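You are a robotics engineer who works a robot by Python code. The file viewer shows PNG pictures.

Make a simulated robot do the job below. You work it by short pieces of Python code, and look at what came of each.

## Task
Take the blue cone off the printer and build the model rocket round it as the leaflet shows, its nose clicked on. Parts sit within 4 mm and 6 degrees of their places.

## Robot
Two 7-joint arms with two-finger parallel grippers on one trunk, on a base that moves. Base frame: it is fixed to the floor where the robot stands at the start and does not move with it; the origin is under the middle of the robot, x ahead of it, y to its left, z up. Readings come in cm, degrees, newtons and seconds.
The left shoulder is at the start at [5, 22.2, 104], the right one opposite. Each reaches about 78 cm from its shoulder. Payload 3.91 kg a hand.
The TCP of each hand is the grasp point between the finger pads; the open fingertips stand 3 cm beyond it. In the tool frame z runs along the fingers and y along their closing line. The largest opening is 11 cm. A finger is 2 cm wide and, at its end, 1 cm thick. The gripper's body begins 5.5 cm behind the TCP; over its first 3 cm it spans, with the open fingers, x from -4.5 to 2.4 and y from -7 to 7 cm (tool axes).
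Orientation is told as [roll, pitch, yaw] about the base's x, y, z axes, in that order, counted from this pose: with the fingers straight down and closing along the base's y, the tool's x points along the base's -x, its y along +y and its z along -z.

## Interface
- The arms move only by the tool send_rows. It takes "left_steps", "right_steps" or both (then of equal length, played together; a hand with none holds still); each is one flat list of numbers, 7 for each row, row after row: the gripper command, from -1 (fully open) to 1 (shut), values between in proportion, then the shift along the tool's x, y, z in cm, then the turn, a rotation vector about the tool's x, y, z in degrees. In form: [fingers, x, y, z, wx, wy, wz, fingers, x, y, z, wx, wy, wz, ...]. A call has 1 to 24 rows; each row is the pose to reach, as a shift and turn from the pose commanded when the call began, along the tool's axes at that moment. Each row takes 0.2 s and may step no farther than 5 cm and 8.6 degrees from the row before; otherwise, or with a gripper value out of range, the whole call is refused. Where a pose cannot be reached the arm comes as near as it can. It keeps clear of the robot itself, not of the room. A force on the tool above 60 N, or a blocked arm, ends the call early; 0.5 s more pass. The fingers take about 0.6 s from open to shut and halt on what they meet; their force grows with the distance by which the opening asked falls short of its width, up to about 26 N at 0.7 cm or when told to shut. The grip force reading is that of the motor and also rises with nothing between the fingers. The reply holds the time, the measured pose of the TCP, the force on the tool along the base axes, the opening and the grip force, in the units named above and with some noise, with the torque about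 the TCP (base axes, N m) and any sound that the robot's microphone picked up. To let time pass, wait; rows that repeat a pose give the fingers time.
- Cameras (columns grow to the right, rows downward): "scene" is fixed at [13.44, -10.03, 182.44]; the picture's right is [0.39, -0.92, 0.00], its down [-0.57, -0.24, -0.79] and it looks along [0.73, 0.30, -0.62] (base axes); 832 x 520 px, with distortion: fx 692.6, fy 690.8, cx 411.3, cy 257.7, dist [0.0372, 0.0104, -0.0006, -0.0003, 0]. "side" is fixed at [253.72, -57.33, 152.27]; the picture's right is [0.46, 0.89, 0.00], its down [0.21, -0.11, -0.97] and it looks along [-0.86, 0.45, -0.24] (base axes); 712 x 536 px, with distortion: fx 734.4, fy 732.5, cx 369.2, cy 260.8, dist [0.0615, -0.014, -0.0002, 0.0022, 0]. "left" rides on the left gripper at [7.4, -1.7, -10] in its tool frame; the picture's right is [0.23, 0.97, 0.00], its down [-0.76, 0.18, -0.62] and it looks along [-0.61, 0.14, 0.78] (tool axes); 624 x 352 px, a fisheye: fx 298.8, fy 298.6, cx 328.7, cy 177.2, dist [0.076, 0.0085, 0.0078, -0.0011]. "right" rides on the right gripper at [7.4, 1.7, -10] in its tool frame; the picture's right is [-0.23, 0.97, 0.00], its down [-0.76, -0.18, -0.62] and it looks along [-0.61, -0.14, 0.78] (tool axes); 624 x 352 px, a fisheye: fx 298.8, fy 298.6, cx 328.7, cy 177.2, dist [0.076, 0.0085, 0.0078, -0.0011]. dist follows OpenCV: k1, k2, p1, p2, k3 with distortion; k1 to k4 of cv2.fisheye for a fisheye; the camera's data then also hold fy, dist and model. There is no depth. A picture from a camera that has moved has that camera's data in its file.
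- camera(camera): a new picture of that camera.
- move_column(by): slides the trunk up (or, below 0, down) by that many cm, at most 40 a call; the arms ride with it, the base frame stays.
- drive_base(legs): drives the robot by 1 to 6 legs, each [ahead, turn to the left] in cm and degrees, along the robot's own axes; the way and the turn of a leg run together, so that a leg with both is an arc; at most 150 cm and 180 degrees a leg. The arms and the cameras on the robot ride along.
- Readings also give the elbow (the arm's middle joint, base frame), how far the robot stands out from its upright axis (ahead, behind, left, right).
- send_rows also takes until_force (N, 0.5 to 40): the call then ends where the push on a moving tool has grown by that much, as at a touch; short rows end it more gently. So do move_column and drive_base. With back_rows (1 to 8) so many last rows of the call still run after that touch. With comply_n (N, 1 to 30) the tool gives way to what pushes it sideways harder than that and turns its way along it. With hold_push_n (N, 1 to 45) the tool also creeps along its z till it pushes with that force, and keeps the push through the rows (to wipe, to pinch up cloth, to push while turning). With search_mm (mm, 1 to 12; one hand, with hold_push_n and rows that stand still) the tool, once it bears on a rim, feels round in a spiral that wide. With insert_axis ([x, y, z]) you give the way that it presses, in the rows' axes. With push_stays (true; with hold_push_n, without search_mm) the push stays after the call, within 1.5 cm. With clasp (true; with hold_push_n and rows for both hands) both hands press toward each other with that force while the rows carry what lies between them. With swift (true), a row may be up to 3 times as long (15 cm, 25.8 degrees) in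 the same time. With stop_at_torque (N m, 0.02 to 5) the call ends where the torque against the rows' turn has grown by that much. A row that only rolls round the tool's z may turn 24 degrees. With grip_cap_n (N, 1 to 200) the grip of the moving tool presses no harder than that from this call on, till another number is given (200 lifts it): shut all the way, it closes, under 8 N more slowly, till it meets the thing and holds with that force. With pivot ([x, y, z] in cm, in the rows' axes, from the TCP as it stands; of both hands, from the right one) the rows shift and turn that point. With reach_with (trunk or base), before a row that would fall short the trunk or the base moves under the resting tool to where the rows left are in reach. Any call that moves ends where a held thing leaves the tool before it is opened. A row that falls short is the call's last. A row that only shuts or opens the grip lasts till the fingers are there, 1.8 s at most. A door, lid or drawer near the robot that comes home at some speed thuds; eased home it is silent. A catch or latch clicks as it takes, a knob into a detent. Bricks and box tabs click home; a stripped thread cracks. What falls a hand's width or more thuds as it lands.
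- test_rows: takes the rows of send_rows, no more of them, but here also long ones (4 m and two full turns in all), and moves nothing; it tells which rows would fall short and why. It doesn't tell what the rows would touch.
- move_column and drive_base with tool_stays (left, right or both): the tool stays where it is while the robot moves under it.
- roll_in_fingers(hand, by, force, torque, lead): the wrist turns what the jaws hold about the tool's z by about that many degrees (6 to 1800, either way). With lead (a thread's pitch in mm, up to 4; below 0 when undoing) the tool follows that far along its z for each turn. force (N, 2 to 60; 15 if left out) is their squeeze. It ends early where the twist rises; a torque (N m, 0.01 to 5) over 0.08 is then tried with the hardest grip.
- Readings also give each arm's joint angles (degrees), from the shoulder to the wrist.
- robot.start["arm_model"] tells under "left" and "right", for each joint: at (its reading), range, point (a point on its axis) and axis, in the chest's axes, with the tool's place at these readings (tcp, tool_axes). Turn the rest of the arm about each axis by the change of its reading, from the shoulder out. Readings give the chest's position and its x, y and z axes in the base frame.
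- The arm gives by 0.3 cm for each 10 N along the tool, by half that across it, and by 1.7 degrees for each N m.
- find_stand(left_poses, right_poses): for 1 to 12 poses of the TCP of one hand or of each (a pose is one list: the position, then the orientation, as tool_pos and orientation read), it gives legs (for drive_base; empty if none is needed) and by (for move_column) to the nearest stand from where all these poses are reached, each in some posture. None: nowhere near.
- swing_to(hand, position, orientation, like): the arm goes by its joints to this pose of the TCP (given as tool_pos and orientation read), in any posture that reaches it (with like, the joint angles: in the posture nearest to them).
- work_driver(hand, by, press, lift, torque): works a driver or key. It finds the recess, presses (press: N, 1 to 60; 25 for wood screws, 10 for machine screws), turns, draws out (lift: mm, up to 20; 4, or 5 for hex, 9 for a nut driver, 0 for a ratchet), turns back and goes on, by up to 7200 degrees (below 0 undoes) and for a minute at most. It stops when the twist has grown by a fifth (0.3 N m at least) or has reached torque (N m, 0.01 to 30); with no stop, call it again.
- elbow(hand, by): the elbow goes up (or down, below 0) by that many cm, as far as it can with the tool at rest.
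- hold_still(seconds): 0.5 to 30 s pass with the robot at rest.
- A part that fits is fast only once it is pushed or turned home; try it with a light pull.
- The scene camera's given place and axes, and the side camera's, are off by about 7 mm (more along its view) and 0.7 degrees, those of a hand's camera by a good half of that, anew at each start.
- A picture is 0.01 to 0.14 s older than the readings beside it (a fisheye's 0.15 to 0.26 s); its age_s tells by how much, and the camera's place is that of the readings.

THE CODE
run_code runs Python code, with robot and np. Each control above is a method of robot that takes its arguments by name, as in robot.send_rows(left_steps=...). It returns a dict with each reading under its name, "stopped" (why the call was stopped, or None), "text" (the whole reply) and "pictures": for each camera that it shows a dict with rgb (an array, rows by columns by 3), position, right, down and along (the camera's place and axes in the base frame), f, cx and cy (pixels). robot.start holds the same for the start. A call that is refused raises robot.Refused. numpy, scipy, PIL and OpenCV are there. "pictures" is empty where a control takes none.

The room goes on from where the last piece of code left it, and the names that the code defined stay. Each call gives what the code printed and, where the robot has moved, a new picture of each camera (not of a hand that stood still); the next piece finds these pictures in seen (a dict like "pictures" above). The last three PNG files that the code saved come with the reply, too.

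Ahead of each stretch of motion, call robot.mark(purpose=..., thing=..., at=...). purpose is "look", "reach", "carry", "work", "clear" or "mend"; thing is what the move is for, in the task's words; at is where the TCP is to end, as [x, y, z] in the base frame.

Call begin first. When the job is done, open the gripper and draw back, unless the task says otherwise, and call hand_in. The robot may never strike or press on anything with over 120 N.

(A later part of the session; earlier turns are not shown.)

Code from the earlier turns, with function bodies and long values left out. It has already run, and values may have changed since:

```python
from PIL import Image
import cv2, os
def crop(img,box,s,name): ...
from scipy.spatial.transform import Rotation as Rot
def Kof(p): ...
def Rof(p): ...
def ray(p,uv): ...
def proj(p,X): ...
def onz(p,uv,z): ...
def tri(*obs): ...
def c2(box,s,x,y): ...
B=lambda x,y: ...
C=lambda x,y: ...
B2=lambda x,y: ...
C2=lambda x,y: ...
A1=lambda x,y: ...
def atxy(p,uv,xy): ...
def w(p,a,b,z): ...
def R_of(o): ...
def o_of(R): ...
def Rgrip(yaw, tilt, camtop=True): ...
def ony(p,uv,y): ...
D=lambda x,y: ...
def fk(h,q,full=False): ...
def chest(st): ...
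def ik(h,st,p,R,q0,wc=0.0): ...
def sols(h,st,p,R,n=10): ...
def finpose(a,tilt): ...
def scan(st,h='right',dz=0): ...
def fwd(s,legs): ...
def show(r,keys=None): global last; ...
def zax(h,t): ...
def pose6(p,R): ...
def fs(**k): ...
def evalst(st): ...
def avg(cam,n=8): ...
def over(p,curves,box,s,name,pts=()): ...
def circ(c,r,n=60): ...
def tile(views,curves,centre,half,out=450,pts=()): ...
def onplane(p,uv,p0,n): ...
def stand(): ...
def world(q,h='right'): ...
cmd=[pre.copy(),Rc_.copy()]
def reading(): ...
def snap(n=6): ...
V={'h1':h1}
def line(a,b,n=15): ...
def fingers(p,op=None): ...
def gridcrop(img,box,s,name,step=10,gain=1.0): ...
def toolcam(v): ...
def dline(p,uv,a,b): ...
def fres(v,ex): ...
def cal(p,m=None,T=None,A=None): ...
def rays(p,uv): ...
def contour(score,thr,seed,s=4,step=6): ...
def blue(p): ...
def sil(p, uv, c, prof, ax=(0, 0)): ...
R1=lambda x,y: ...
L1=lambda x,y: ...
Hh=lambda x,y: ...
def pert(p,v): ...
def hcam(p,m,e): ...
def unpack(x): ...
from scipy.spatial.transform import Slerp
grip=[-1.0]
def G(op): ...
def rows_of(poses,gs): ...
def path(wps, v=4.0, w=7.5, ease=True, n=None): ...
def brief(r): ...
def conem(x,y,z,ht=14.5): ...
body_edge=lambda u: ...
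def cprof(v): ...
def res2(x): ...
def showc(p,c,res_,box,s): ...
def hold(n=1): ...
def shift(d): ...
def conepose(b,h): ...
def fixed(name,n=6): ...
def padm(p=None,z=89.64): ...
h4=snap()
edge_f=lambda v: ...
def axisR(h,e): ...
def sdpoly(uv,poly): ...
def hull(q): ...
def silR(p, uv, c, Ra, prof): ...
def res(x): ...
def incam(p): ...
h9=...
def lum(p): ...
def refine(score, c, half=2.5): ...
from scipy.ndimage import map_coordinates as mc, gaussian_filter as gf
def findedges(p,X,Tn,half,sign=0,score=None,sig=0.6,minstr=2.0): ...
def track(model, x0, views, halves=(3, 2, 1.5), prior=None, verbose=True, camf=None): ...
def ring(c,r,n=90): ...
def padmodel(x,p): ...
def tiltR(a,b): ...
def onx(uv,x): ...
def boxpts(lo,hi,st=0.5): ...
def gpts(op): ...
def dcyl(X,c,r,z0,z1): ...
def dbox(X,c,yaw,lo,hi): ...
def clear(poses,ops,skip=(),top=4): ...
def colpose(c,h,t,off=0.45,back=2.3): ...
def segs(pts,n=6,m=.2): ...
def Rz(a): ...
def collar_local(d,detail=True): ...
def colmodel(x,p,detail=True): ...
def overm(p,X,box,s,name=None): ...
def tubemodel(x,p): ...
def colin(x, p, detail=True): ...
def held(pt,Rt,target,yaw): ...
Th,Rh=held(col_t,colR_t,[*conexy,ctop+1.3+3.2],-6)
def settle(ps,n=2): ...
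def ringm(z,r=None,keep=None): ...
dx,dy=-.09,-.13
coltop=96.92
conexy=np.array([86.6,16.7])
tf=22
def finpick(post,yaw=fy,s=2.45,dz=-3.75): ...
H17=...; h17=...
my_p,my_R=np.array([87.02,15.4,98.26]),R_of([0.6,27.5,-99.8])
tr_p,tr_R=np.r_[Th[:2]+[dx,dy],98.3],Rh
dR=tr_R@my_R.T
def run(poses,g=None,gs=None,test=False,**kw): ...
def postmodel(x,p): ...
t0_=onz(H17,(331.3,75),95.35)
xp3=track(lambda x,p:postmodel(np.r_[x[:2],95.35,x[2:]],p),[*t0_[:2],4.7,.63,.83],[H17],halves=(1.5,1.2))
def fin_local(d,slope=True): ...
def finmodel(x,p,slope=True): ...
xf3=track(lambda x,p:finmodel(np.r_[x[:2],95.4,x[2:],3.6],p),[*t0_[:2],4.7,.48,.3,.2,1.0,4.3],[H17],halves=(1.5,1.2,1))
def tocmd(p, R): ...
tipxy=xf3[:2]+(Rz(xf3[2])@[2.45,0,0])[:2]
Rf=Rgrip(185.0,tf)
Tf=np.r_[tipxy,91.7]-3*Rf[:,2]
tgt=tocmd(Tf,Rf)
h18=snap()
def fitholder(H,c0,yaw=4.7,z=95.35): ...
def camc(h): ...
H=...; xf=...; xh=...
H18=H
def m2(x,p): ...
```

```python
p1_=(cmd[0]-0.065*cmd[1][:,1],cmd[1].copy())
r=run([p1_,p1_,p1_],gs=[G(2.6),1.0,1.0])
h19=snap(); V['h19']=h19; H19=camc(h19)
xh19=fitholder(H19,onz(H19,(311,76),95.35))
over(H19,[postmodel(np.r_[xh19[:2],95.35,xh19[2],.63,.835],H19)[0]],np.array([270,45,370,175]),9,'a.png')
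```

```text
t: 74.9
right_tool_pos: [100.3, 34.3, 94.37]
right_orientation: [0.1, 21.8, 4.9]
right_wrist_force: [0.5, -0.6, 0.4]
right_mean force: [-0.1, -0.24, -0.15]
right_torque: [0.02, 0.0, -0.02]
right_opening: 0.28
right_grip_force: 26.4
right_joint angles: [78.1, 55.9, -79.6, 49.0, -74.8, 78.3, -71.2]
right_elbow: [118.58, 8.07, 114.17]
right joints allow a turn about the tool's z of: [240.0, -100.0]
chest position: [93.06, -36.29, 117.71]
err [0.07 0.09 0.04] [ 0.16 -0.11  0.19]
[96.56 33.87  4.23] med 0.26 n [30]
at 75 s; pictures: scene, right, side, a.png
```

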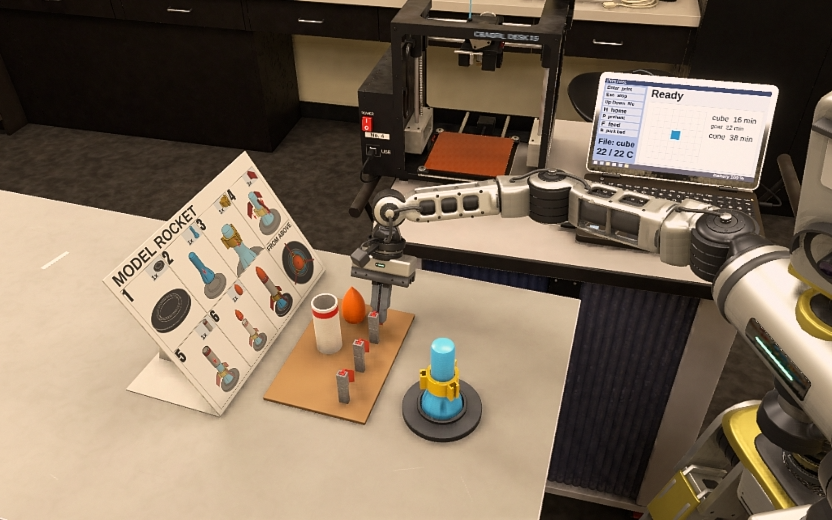

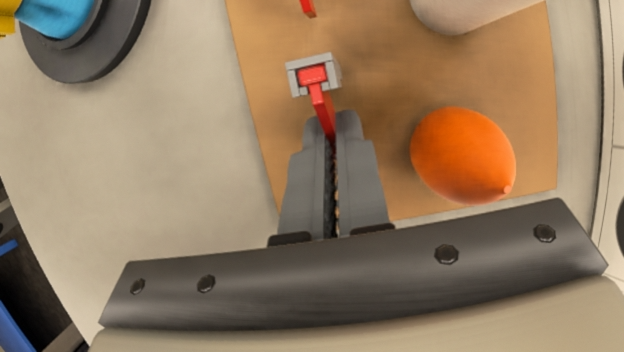

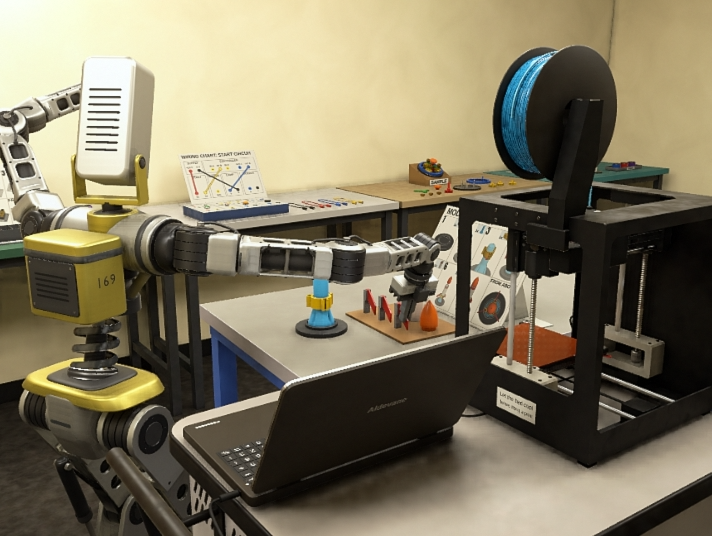

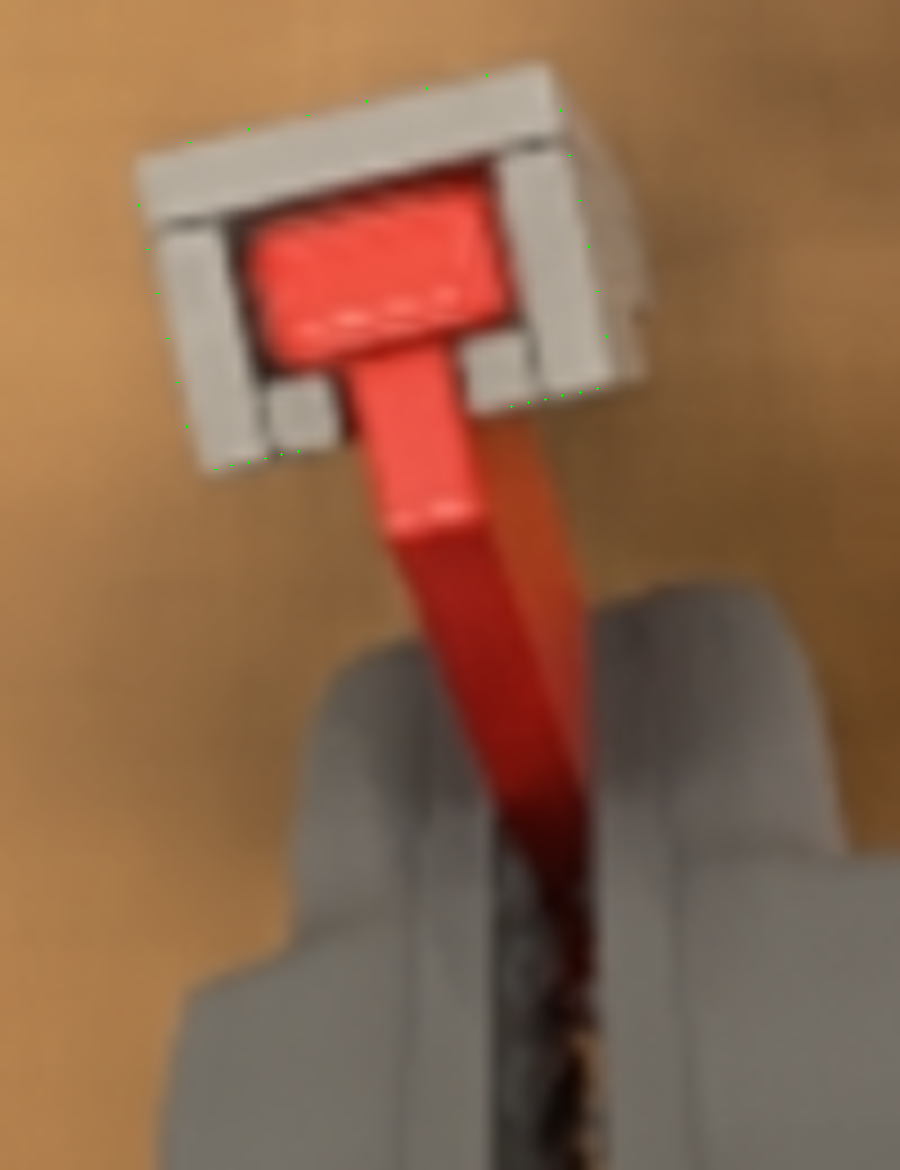

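```python
robot.mark(purpose='carry',thing='red fin',at=[93.3,16.0,95.9])
r=run(settle([shift([0,0,z]) for z in (.4,.9,1.4,1.9,2.4,2.8,3.1)]),until_force=8)
h20=snap(); V['h20']=h20; H20=camc(h20); s20=fixed('scene'); d20=fixed('side')
a=over(H20,[postmodel(np.r_[xh19[:2],95.35,xh19[2],.63,.835],H20)[0]],np.array([275,45,365,135]),10,None)
b=tile([s20],[],(97.5,34,96),5,out=900)
Image.fromarray(np.hstack([a,b])).save('a.png')
```

```text
t: 76.9
right_tool_pos: [100.3, 34.26, 97.79]
right_orientation: [0.1, 21.8, 4.9]
right_wrist_force: [0.3, -0.2, 0.1]
right_mean force: [0.21, -0.22, 0.02]
right_torque: [-0.02, -0.01, 0.0]
right_opening: 0.28
right_grip_force: 25.8
right_joint angles: [81.7, 56.6, -79.1, 50.3, -75.8, 81.9, -69.3]
right_elbow: [118.81, 8.42, 115.85]
right joints allow a turn about the tool's z of: [240.0, -100.0]
chest position: [93.06, -36.29, 117.71]
err [0.07 0.05 0.36] [ 0.16 -0.11  0.19]
at 77 s; pictures: scene, right, side, a.png
```

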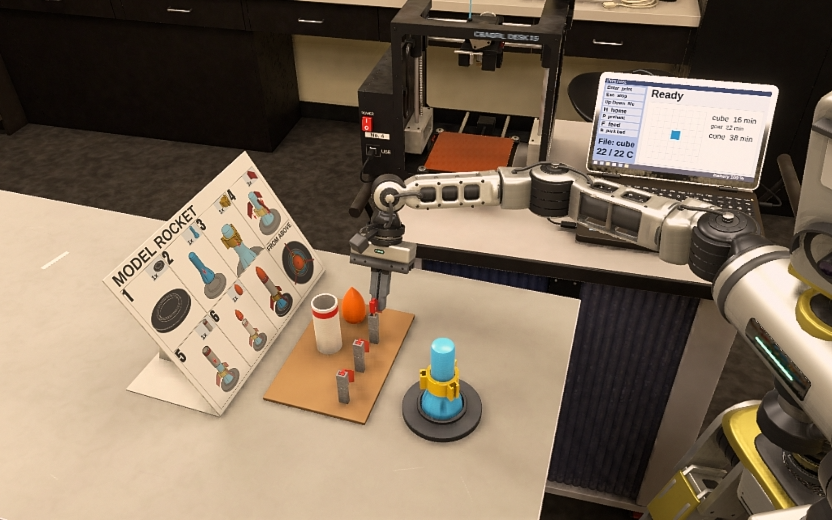

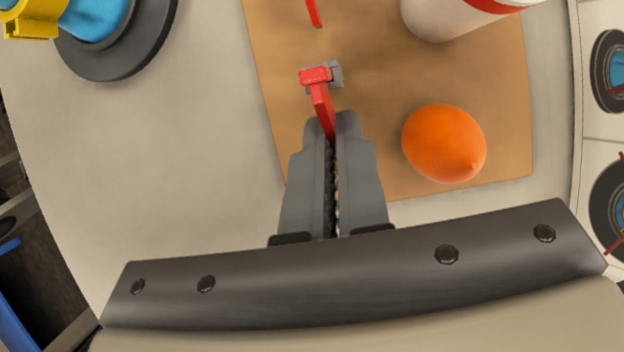

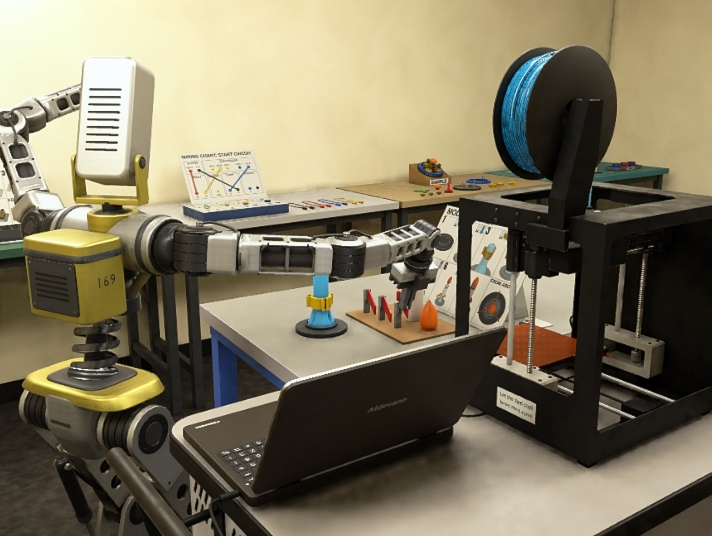

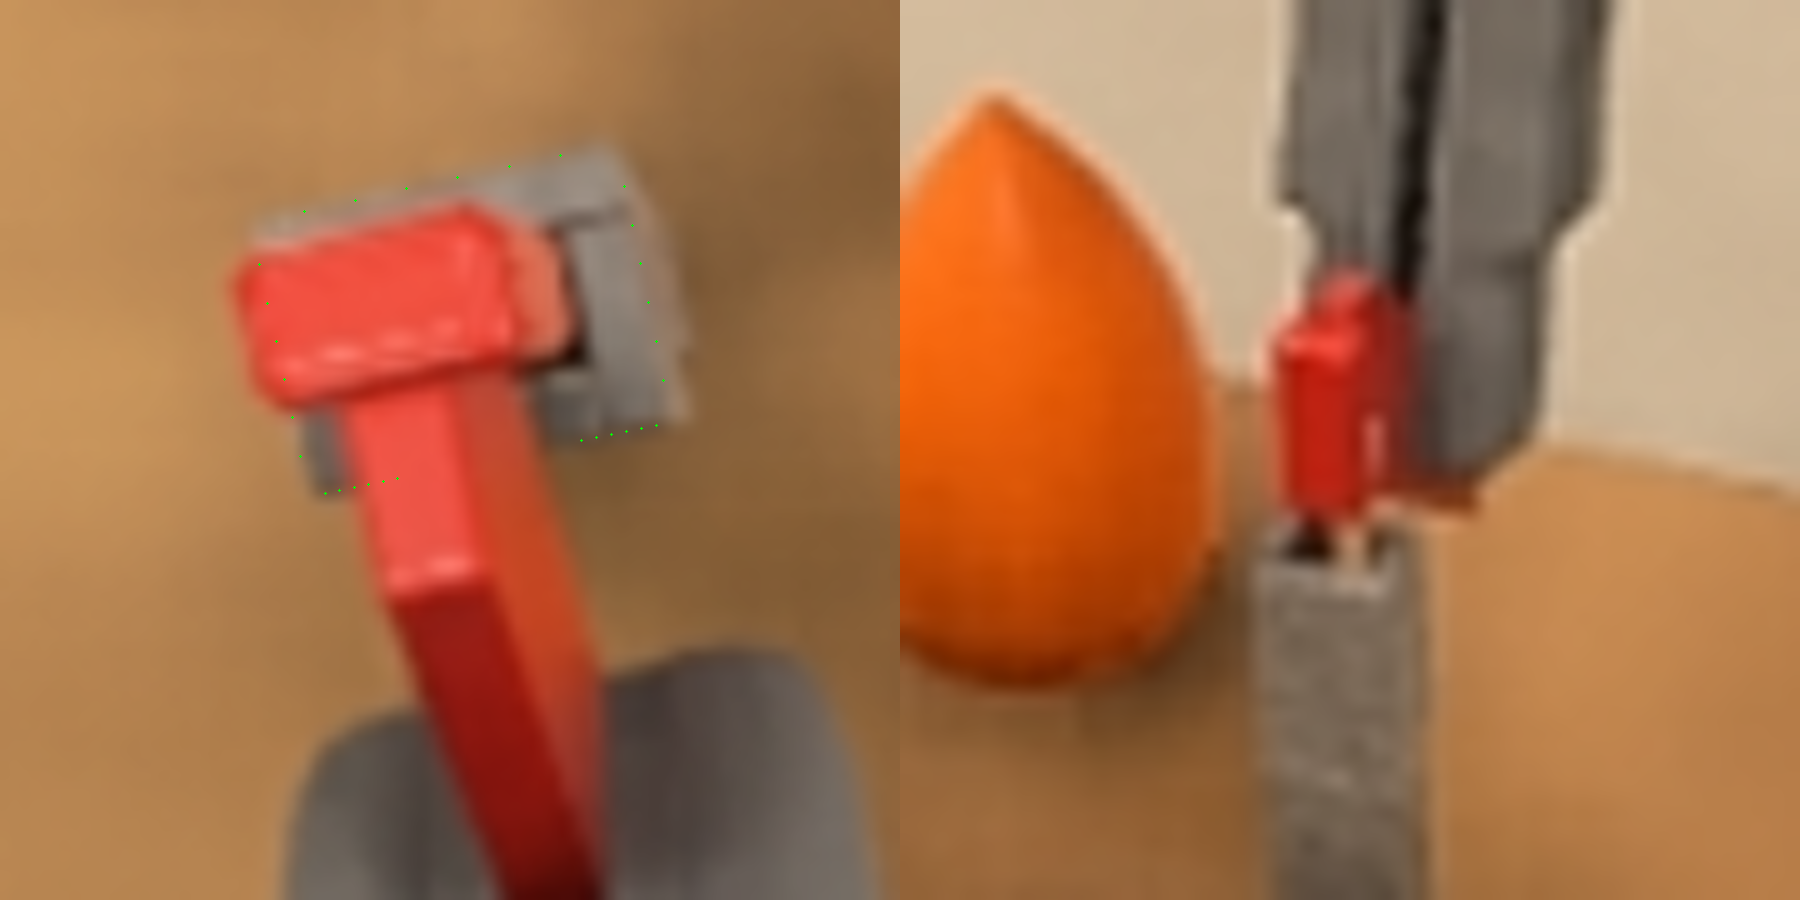

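```python
def headmodel(x,p,free=True):
    a,b,t,s1=x[4:8]
    S_=[((-b,-a,0),(-b,a,0)),((-b,-a,0),(b,-a,0)),((b,-a,0),(b,-t-.03,0)),((.4,-t,0),(s1,-t,0)),((.4,t,0),(s1,t,0)),((s1,-t,0),(s1,t,0))]
    X,T_=segs(S_,6,.25); X2,T2=segs([((s1,-t,0),(s1+1.2,-t,-1.34)),((s1,t,0),(s1+1.2,t,-1.34))],8,.1)
    X=np.r_[X,X2];T_=np.r_[T_,T2]
    return X@Rz(x[3]).T+x[:3],T_@Rz(x[3]).T,np.ones(len(X),bool)
ztop=95.35+3.1
c0=onz(H20,(312.6,75.4),ztop)
xq=track(lambda x,p:headmodel(np.r_[x[:2],ztop,x[2:]],p),[*c0[:2],4.7,.5,.3,.19,1.03],[H20],halves=(1.5,1.2),prior=lambda x:np.r_[(x[2]-4.65)/.3,(x[3]-.5)/.01])
def postvis(x,p):
    X,T_=segs([((-.63,-.835,0),(-.63,.835,0)),((-.63,-.835,0),(.63,-.835,0)),((.63,-.835,0),(.63,-.45,0)),((.3,.835,0),(.63,.835,0)),((.63,.835,0),(.63,.68,0))],6,.15)
    return X@Rz(x[2]).T+np.r_[x[:2],95.35],T_@Rz(x[2]).T,np.ones(len(X),bool)
xh20=track(postvis,xh19,[H20],halves=(1.5,1.2))
print('root top - holder',Rz(4.5).T[:2,:2]@(xq[:2]-xh20[:2]))
hdim=xq[3:].copy()
root_t=H20['A'].T@(np.r_[xq[:2],ztop]-H20['T']); finR_t=H20['A'].T@Rz(4.65); print(root_t)
RL=2.8
bot=np.array([[-.3,-.5,-RL],[.3,-.5,-RL]])@Rz(4.65).T+np.r_[xq[:2],ztop]
over(H20,[headmodel(np.r_[xq[:2],ztop,xq[2:]],H20)[0],postvis(xh20,H20)[0],line(*bot,5)],np.array([285,50,355,120]),14,'a.png')
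def slotpose(c,a,h): return held(root_t,finR_t,np.r_[np.array(c[:2])+3.035*np.array([np.cos(np.radians(a)),np.sin(np.radians(a))]),coltop+h],a)
Th,Rh=slotpose(conexy,-6,RL+.8)
ps=path([shift([0,-.3,1.6]),(Th+[3,4.5,.8],Slerp([0,1],Rot.from_matrix([cmd[1],Rh]))(.8).as_matrix()),(Th,Rh)],v=2.5,w=6)
print(len(ps),clear(ps+[slotpose(conexy,-6,0)],.3,skip=('fin3',))); t=run(ps,test=True)
```

```text
[96.61 33.91  4.74  0.46  0.28  0.19  0.98] med 0.14 n [51]
[96.57 33.88  6.26] med 0.2 n [15]
root top - holder [0.04 0.02]
[ 3.75 -0.01  0.41]
10 [(0.93, ('fL', 'lug-6'), 9), (0.93, ('fR', 'lug-6'), 9), (1.29, ('fL', 'p3'), 0), (1.29, ('fR', 'p3'), 0)]
10 every row is in reach
at 77 s; pictures: scene, side, a.png
```

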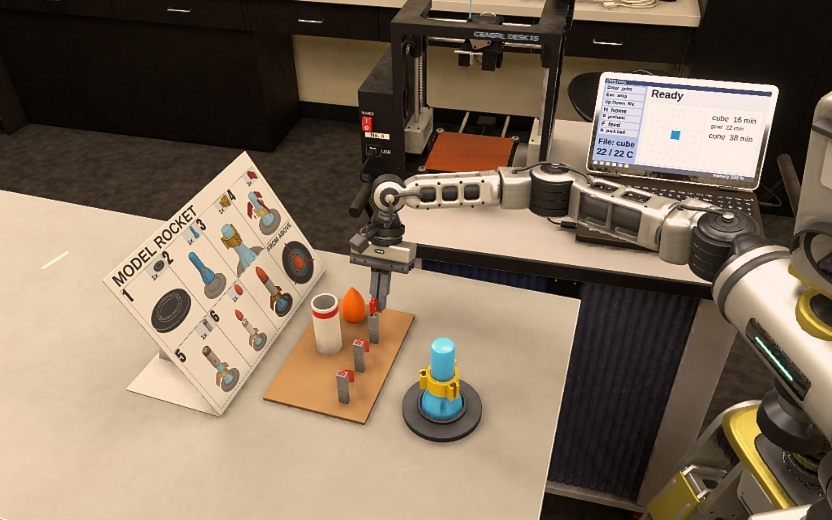

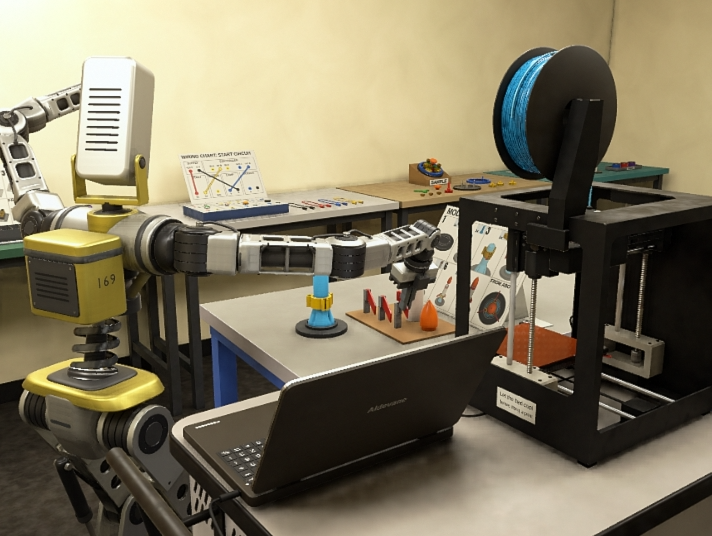

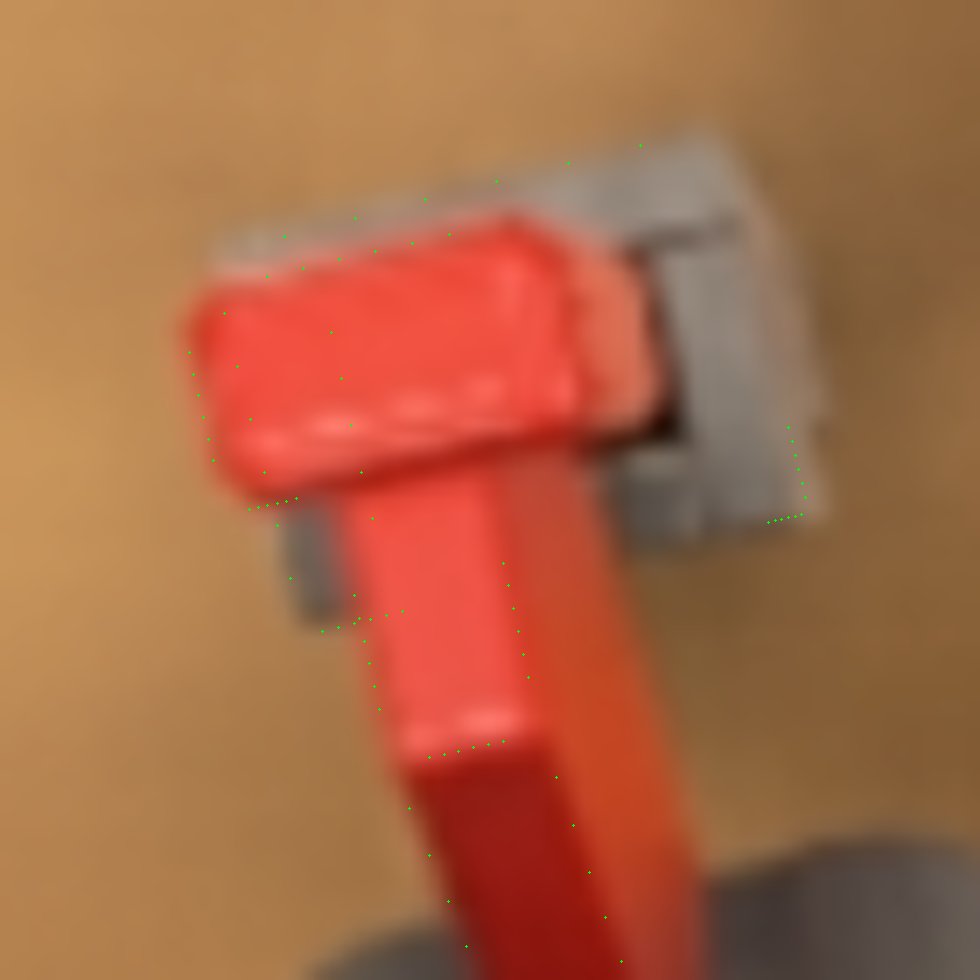

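```python
r=run(settle(ps))
h21=snap(); V['h21']=h21; H21=camc(h21)
over(H21,[colin(np.r_[conexy,coltop,-6,0,0],H21)[0]],np.array([230,0,410,140]),8,'a.png')
```

```text
t: 79.5
right_tool_pos: [93.37, 16.01, 99.63]
right_orientation: [0.1, 22.0, -5.5]
right_wrist_force: [0.7, 0.5, 0.1]
right_mean force: [0.03, -0.2, -0.2]
right_torque: [0.01, 0.0, 0.02]
right_opening: 0.28
right_grip_force: 26.1
right_joint angles: [82.5, 75.0, -82.4, 111.8, -86.1, 69.8, -15.0]
right_elbow: [126.97, 3.94, 116.85]
right joints allow a turn about the tool's z of: [180.0, -150.0]
chest position: [92.96, -36.3, 117.78]
err [ 0.14 -0.    0.13] [0.16 0.06 0.44]
at 80 s; pictures: scene, right, side, a.png
```

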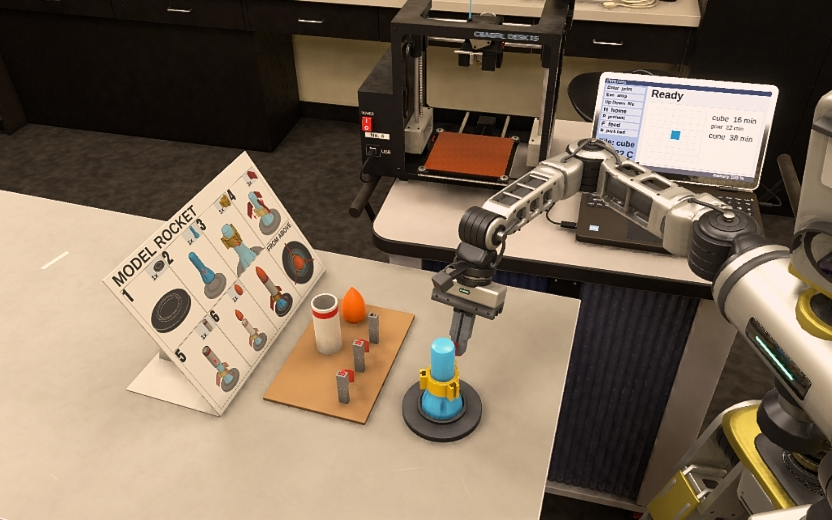

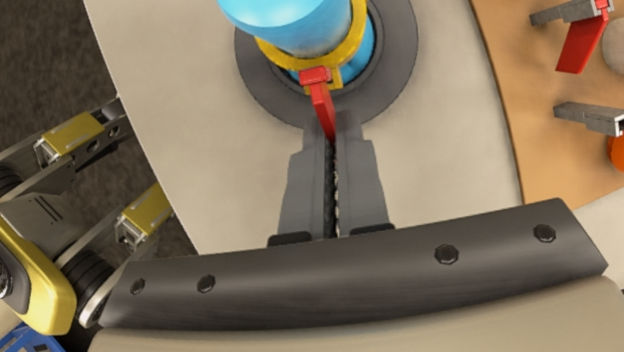

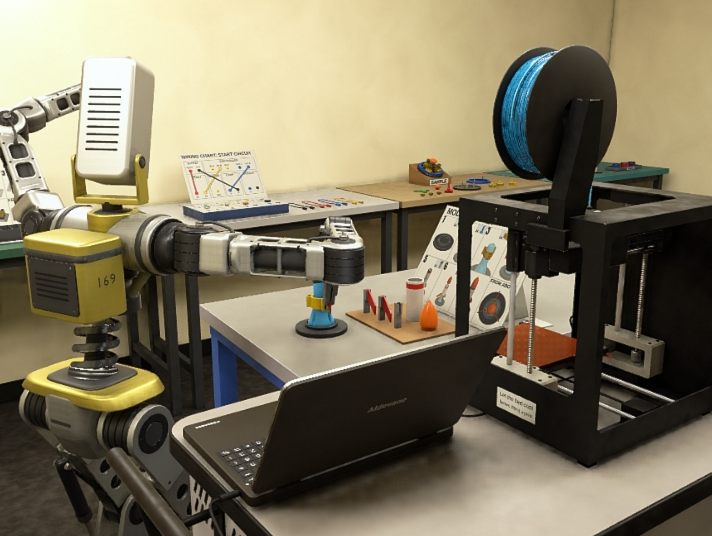

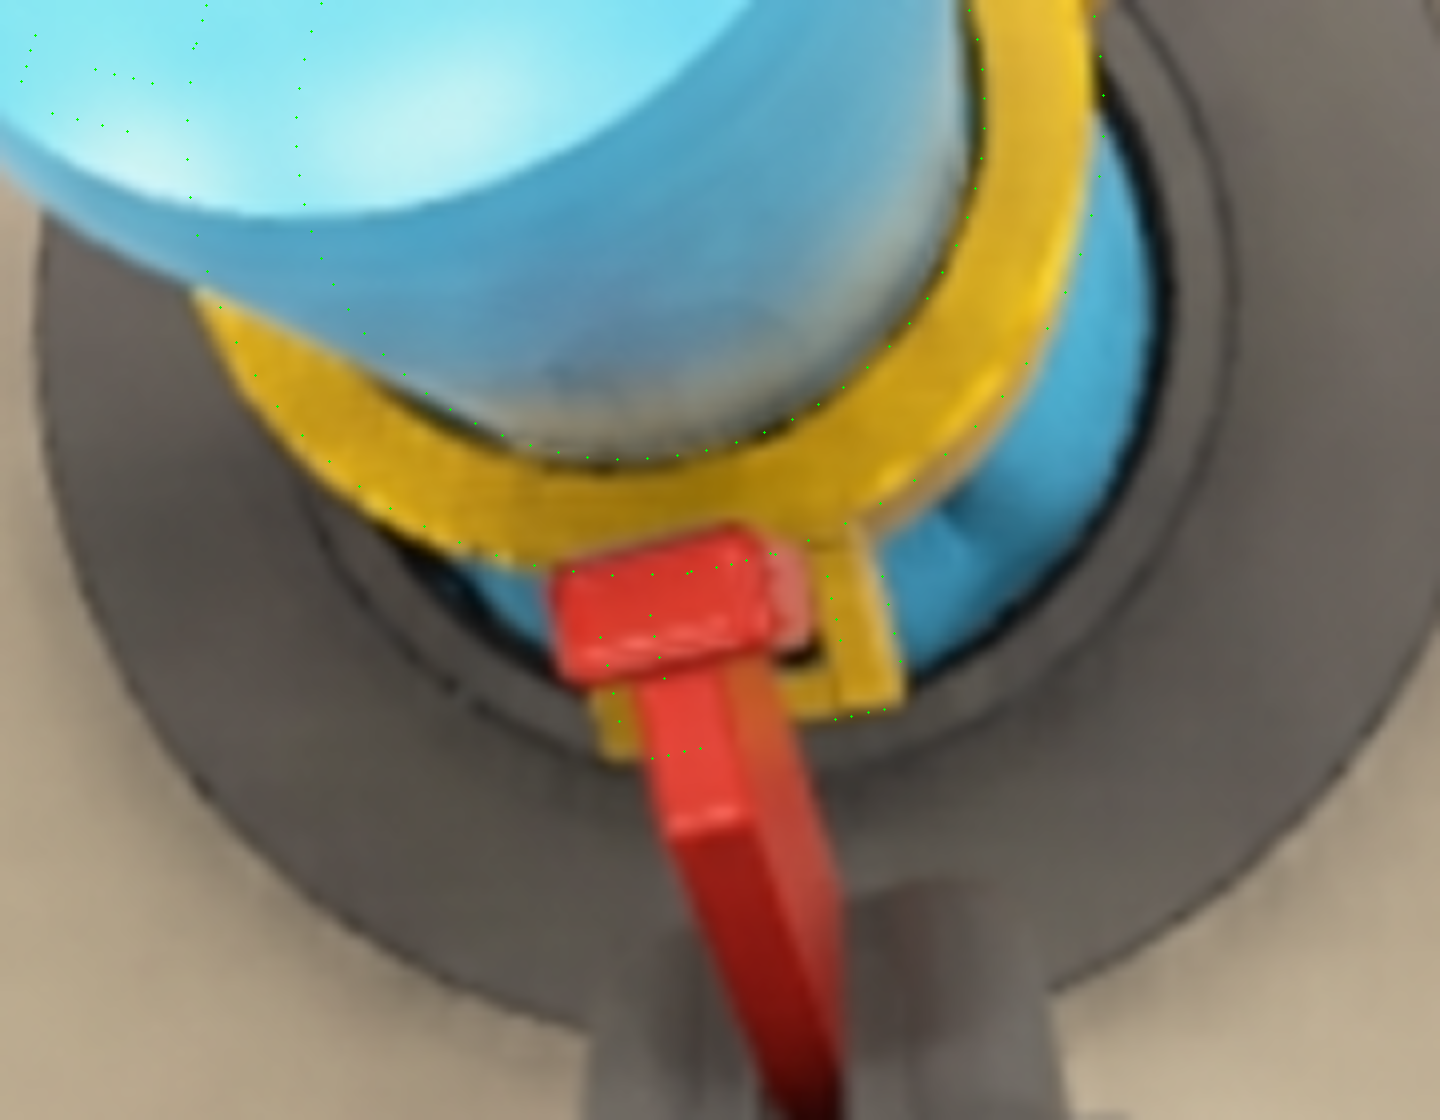

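```python
def redmask(p,d=3):
    im=p['rgb'].astype(float); m=((im[...,0]>1.75*im[...,1])&(im[...,0]>70)&(im[...,2]>0.55*im[...,1])).astype(np.uint8)
    return cv2.dilate(m,np.ones((2*d+1,2*d+1),np.uint8))>0
def shank_hides(p,X,c):
    o=p['position']; t=np.linspace(0,1,40)[None,:,None]; Q=X[:,None]+t*(o-X)[:,None]
    return ((np.hypot(Q[...,0]-c[0],Q[...,1]-c[1])<1.97)&(Q[...,2]<103.6)&(Q[...,2]>coltop+.3)).any(1)
def slotfit(H,a0,c0=None,z=None,show_=True,name='a.png'):
    z=coltop if z is None else z; c0=conexy if c0 is None else c0; ri,ro,hw,L=2.02,2.66,.835,3.665
    X1,T1=segs([((3.0,-hw,0),(L,-hw,0)),((L,-hw,0),(L,-.3,0)),((L,.3,0),(L,hw,0)),((3.37,.28,0),(3.37,.53,0)),((3.05,.535,0),(3.35,.535,0))],8,.15)
    X2,T2,N=ring((0,0,0),ro,120); an=np.degrees(np.arctan2(N[:,1],N[:,0])); k2=((an<-22)&(an>-96))|((an>75)&(an<98))
    X3,T3,N=ring((0,0,0),ri,90); an=np.degrees(np.arctan2(N[:,1],N[:,0])); k3=(np.abs(an)<110)
    Xl=np.r_[X1,X2[k2],X3[k3]];Tl=np.r_[T1,T2[k2],T3[k3]]; rm=redmask(H,2)
    def m(x,p):
        X=Xl@Rz(x[2]).T+np.r_[x[:2],z]; u=np.round(proj(p,X)).astype(int); ins=(u[:,0]>=0)&(u[:,1]>=0)&(u[:,0]<624)&(u[:,1]<352); u=np.clip(u,0,[623,351])
        return X,Tl@Rz(x[2]).T,ins&~rm[u[:,1],u[:,0]]&~shank_hides(p,X,x)
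    # coarse search first
    best=None; im=gf(H['rgb'].astype(float),(.8,.8,0)); gm=np.sqrt((np.gradient(im,axis=0)**2+np.gradient(im,axis=1)**2).sum(2))
    yel=im[...,:2].mean(2)-im[...,2]; gm=np.hypot(*np.gradient(yel))
    X,_,k=m([*c0,a0],H)
    for da in np.arange(-8,8.1,1):
        for ex in np.arange(-.4,.41,.05):
            for ey in np.arange(-.4,.41,.05):
                u=proj(H,Xl[k]@Rz(a0+da).T+np.r_[c0[0]+ex,c0[1]+ey,z]); s=mc(gm,u.T[::-1],order=1,mode='nearest').mean()
                if best is None or s>best[0]: best=(s,[c0[0]+ex,c0[1]+ey,a0+da])
    x=track(m,best[1],[H],halves=(1.5,1.2,1.0))
    X,_,k=m(x,H); sc=np.r_[x[:2],z]+Rz(x[2])@[3.035,0,0]
    rt=H['T']+H['A']@root_t; Rf_=H['A']@finR_t; rb=rt+Rf_@[0,0,-RL]
    print('slot - root bottom (radial, side, z)',Rz(x[2]).T@(sc-rb),'yaw diff',round(x[2]-np.degrees(np.arctan2(Rf_[1,0],Rf_[0,0])),2))
    if show_:
        hx=headmodel(np.r_[rt,np.degrees(np.arctan2(Rf_[1,0],Rf_[0,0])),hdim],H)[0]
        rbp=np.array([[-.28,.46,0],[.28,.46,0]])@Rf_.T+rb
        over(H,[X[k],hx,line(*rbp,5)],np.array([250,10,380,115]),11,name)
    return x,sc,rb
xs,sc_,rb_=slotfit(H21,-6)
```

```text
[86.57 16.57 -5.92] med 0.29 n [58]
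slot - root bottom (radial, side, z) [-0.02 -0.12 -0.8 ] yaw diff 0.08
at 80 s; pictures: a.png
```

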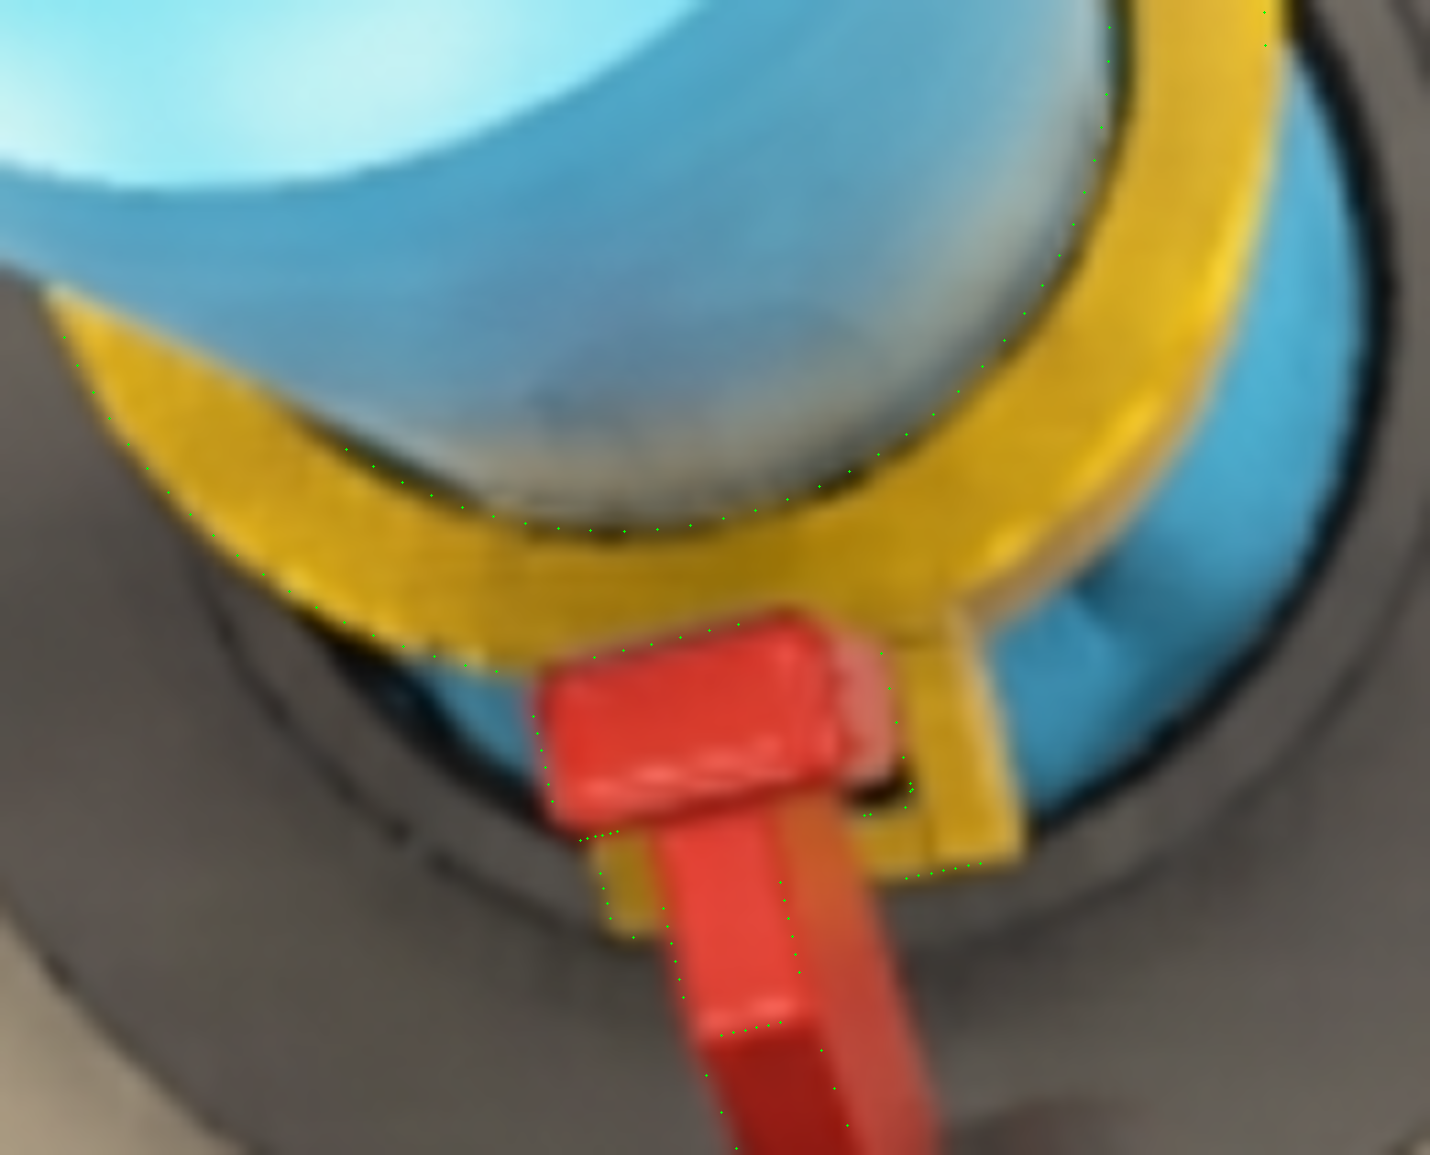

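```python
d=Rz(xs[2])@[0.03,-0.115,-0.45]
r=run(settle([shift(d*.6),shift(d)]))
h22=snap(); V['h22']=h22; H22=camc(h22)
xs,sc_,rb_=slotfit(H22,xs[2],xs[:2])
```

```text
t: 80.4
right_tool_pos: [93.31, 15.92, 99.28]
right_orientation: [0.1, 21.8, -5.5]
right_wrist_force: [0.5, -0.2, -0.3]
right_mean force: [-0.59, -0.21, -0.08]
right_torque: [0.01, 0.03, 0.01]
right_opening: 0.28
right_grip_force: 25.5
right_joint angles: [82.0, 75.1, -82.6, 112.0, -86.6, 69.2, -15.0]
right_elbow: [126.8, 3.61, 116.72]
right joints allow a turn about the tool's z of: [180.0, -150.0]
chest position: [92.95, -36.3, 117.78]
err [0.06 0.02 0.23] [ 0.14 -0.14  0.44]
[86.62 16.61 -6.34] med 0.2 n [65]
slot - root bottom (radial, side, z) [-0.    0.   -0.35] yaw diff -0.34
at 80 s; pictures: scene, right, side, a.png
```

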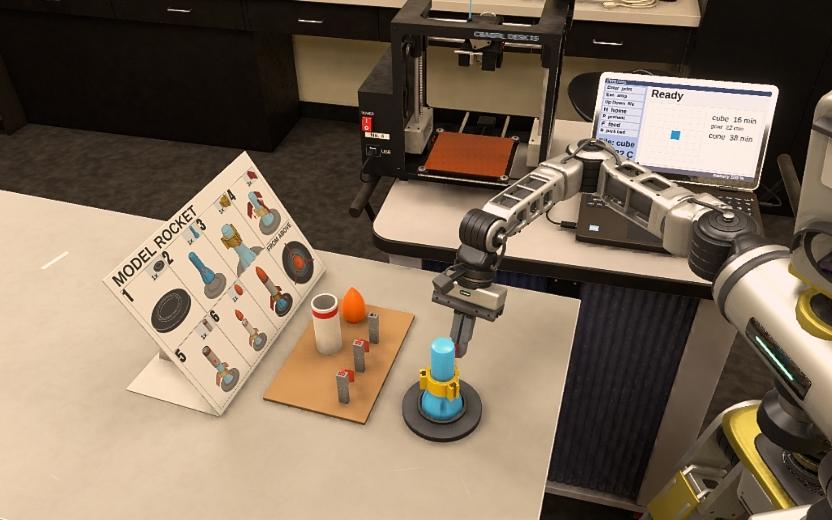

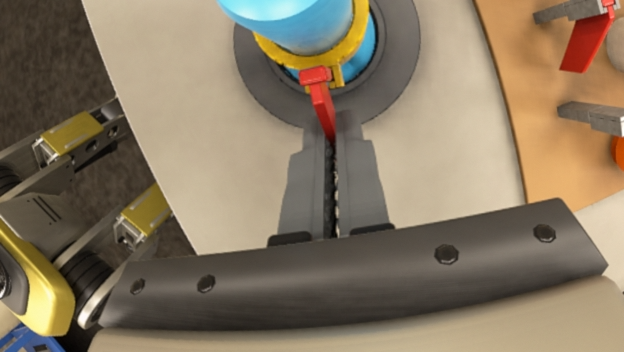

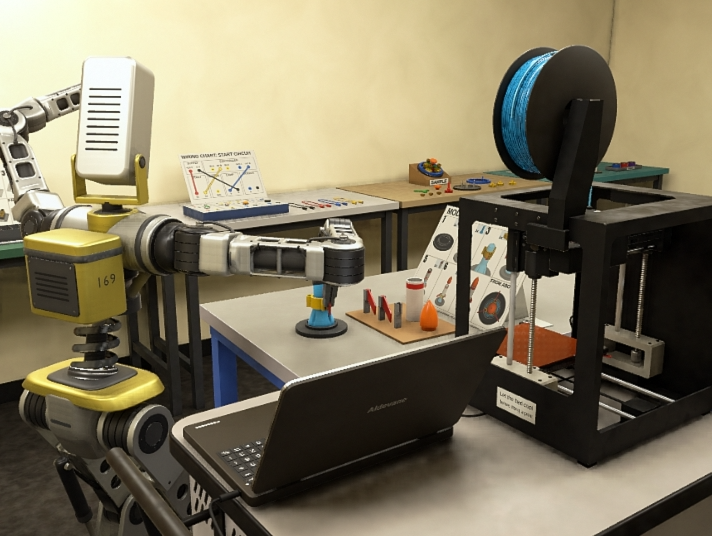

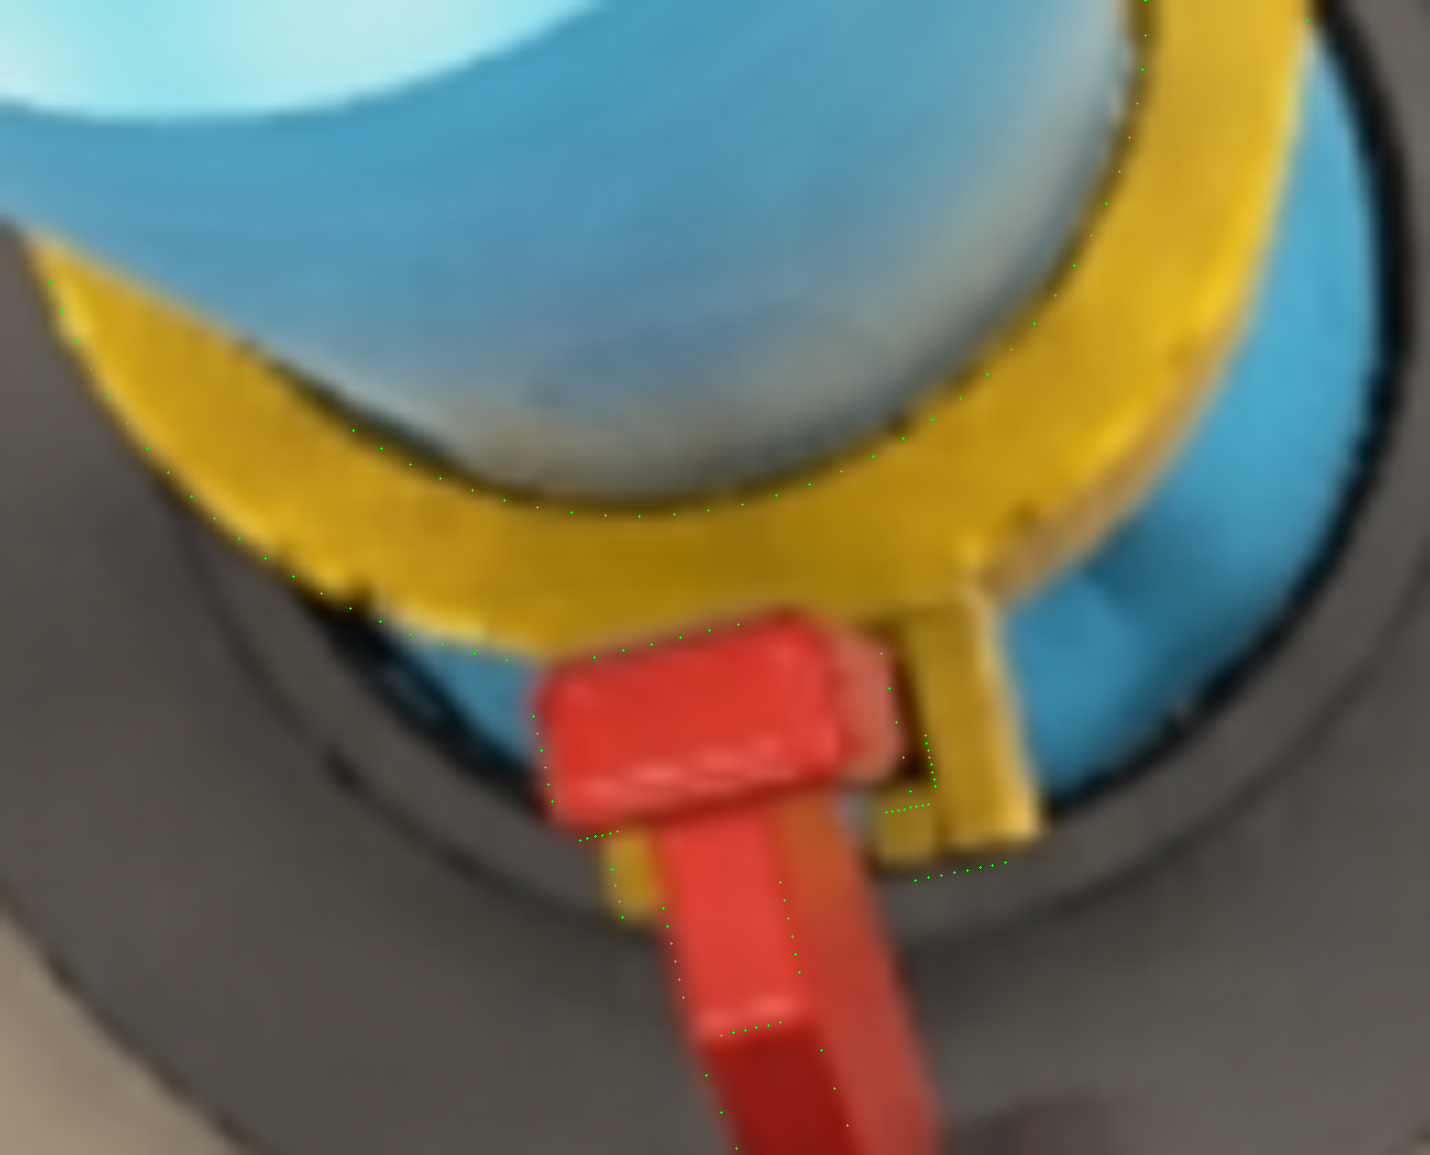

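```python
e=Rz(xs[2])@[-0.035,0,0]
zs=[.1,.22,.36,.5,.7,.95,1.25,1.6,1.95,2.3,2.6,2.85,3.05,3.2,3.35,3.5,3.65]
z0=cmd[0][2]
r=run([shift(e+[0,0,-z]) for z in zs],until_force=2.5); print('went',z0-cmd[0][2])
h23=snap(); V['h23']=h23; gridcrop(h23['rgb'],(240,0,400,130),8,'a.png',step=20)
```

```text
t: 84.1
right_tool_pos: [93.3, 15.96, 96.16]
right_orientation: [0.1, 22.0, -5.5]
right_wrist_force: [-1.0, 0.2, 0.3]
right_torque: [0.01, 0.06, 0.0]
right_opening: 0.28
right_grip_force: 25.8
right_joint angles: [78.1, 74.6, -84.3, 111.4, -89.4, 64.5, -15.3]
right_elbow: [126.67, 3.95, 115.99]
right joints allow a turn about the tool's z of: [180.0, -150.0]
chest position: [92.95, -36.31, 117.77]
stopped in row 16 (right hand): the force on the tool changed by as much as was asked; the commanded pose now lies on the row's line, as far along as the tool got
went 2.8893068072216153
at 84 s; pictures: scene, right, side, a.png
```

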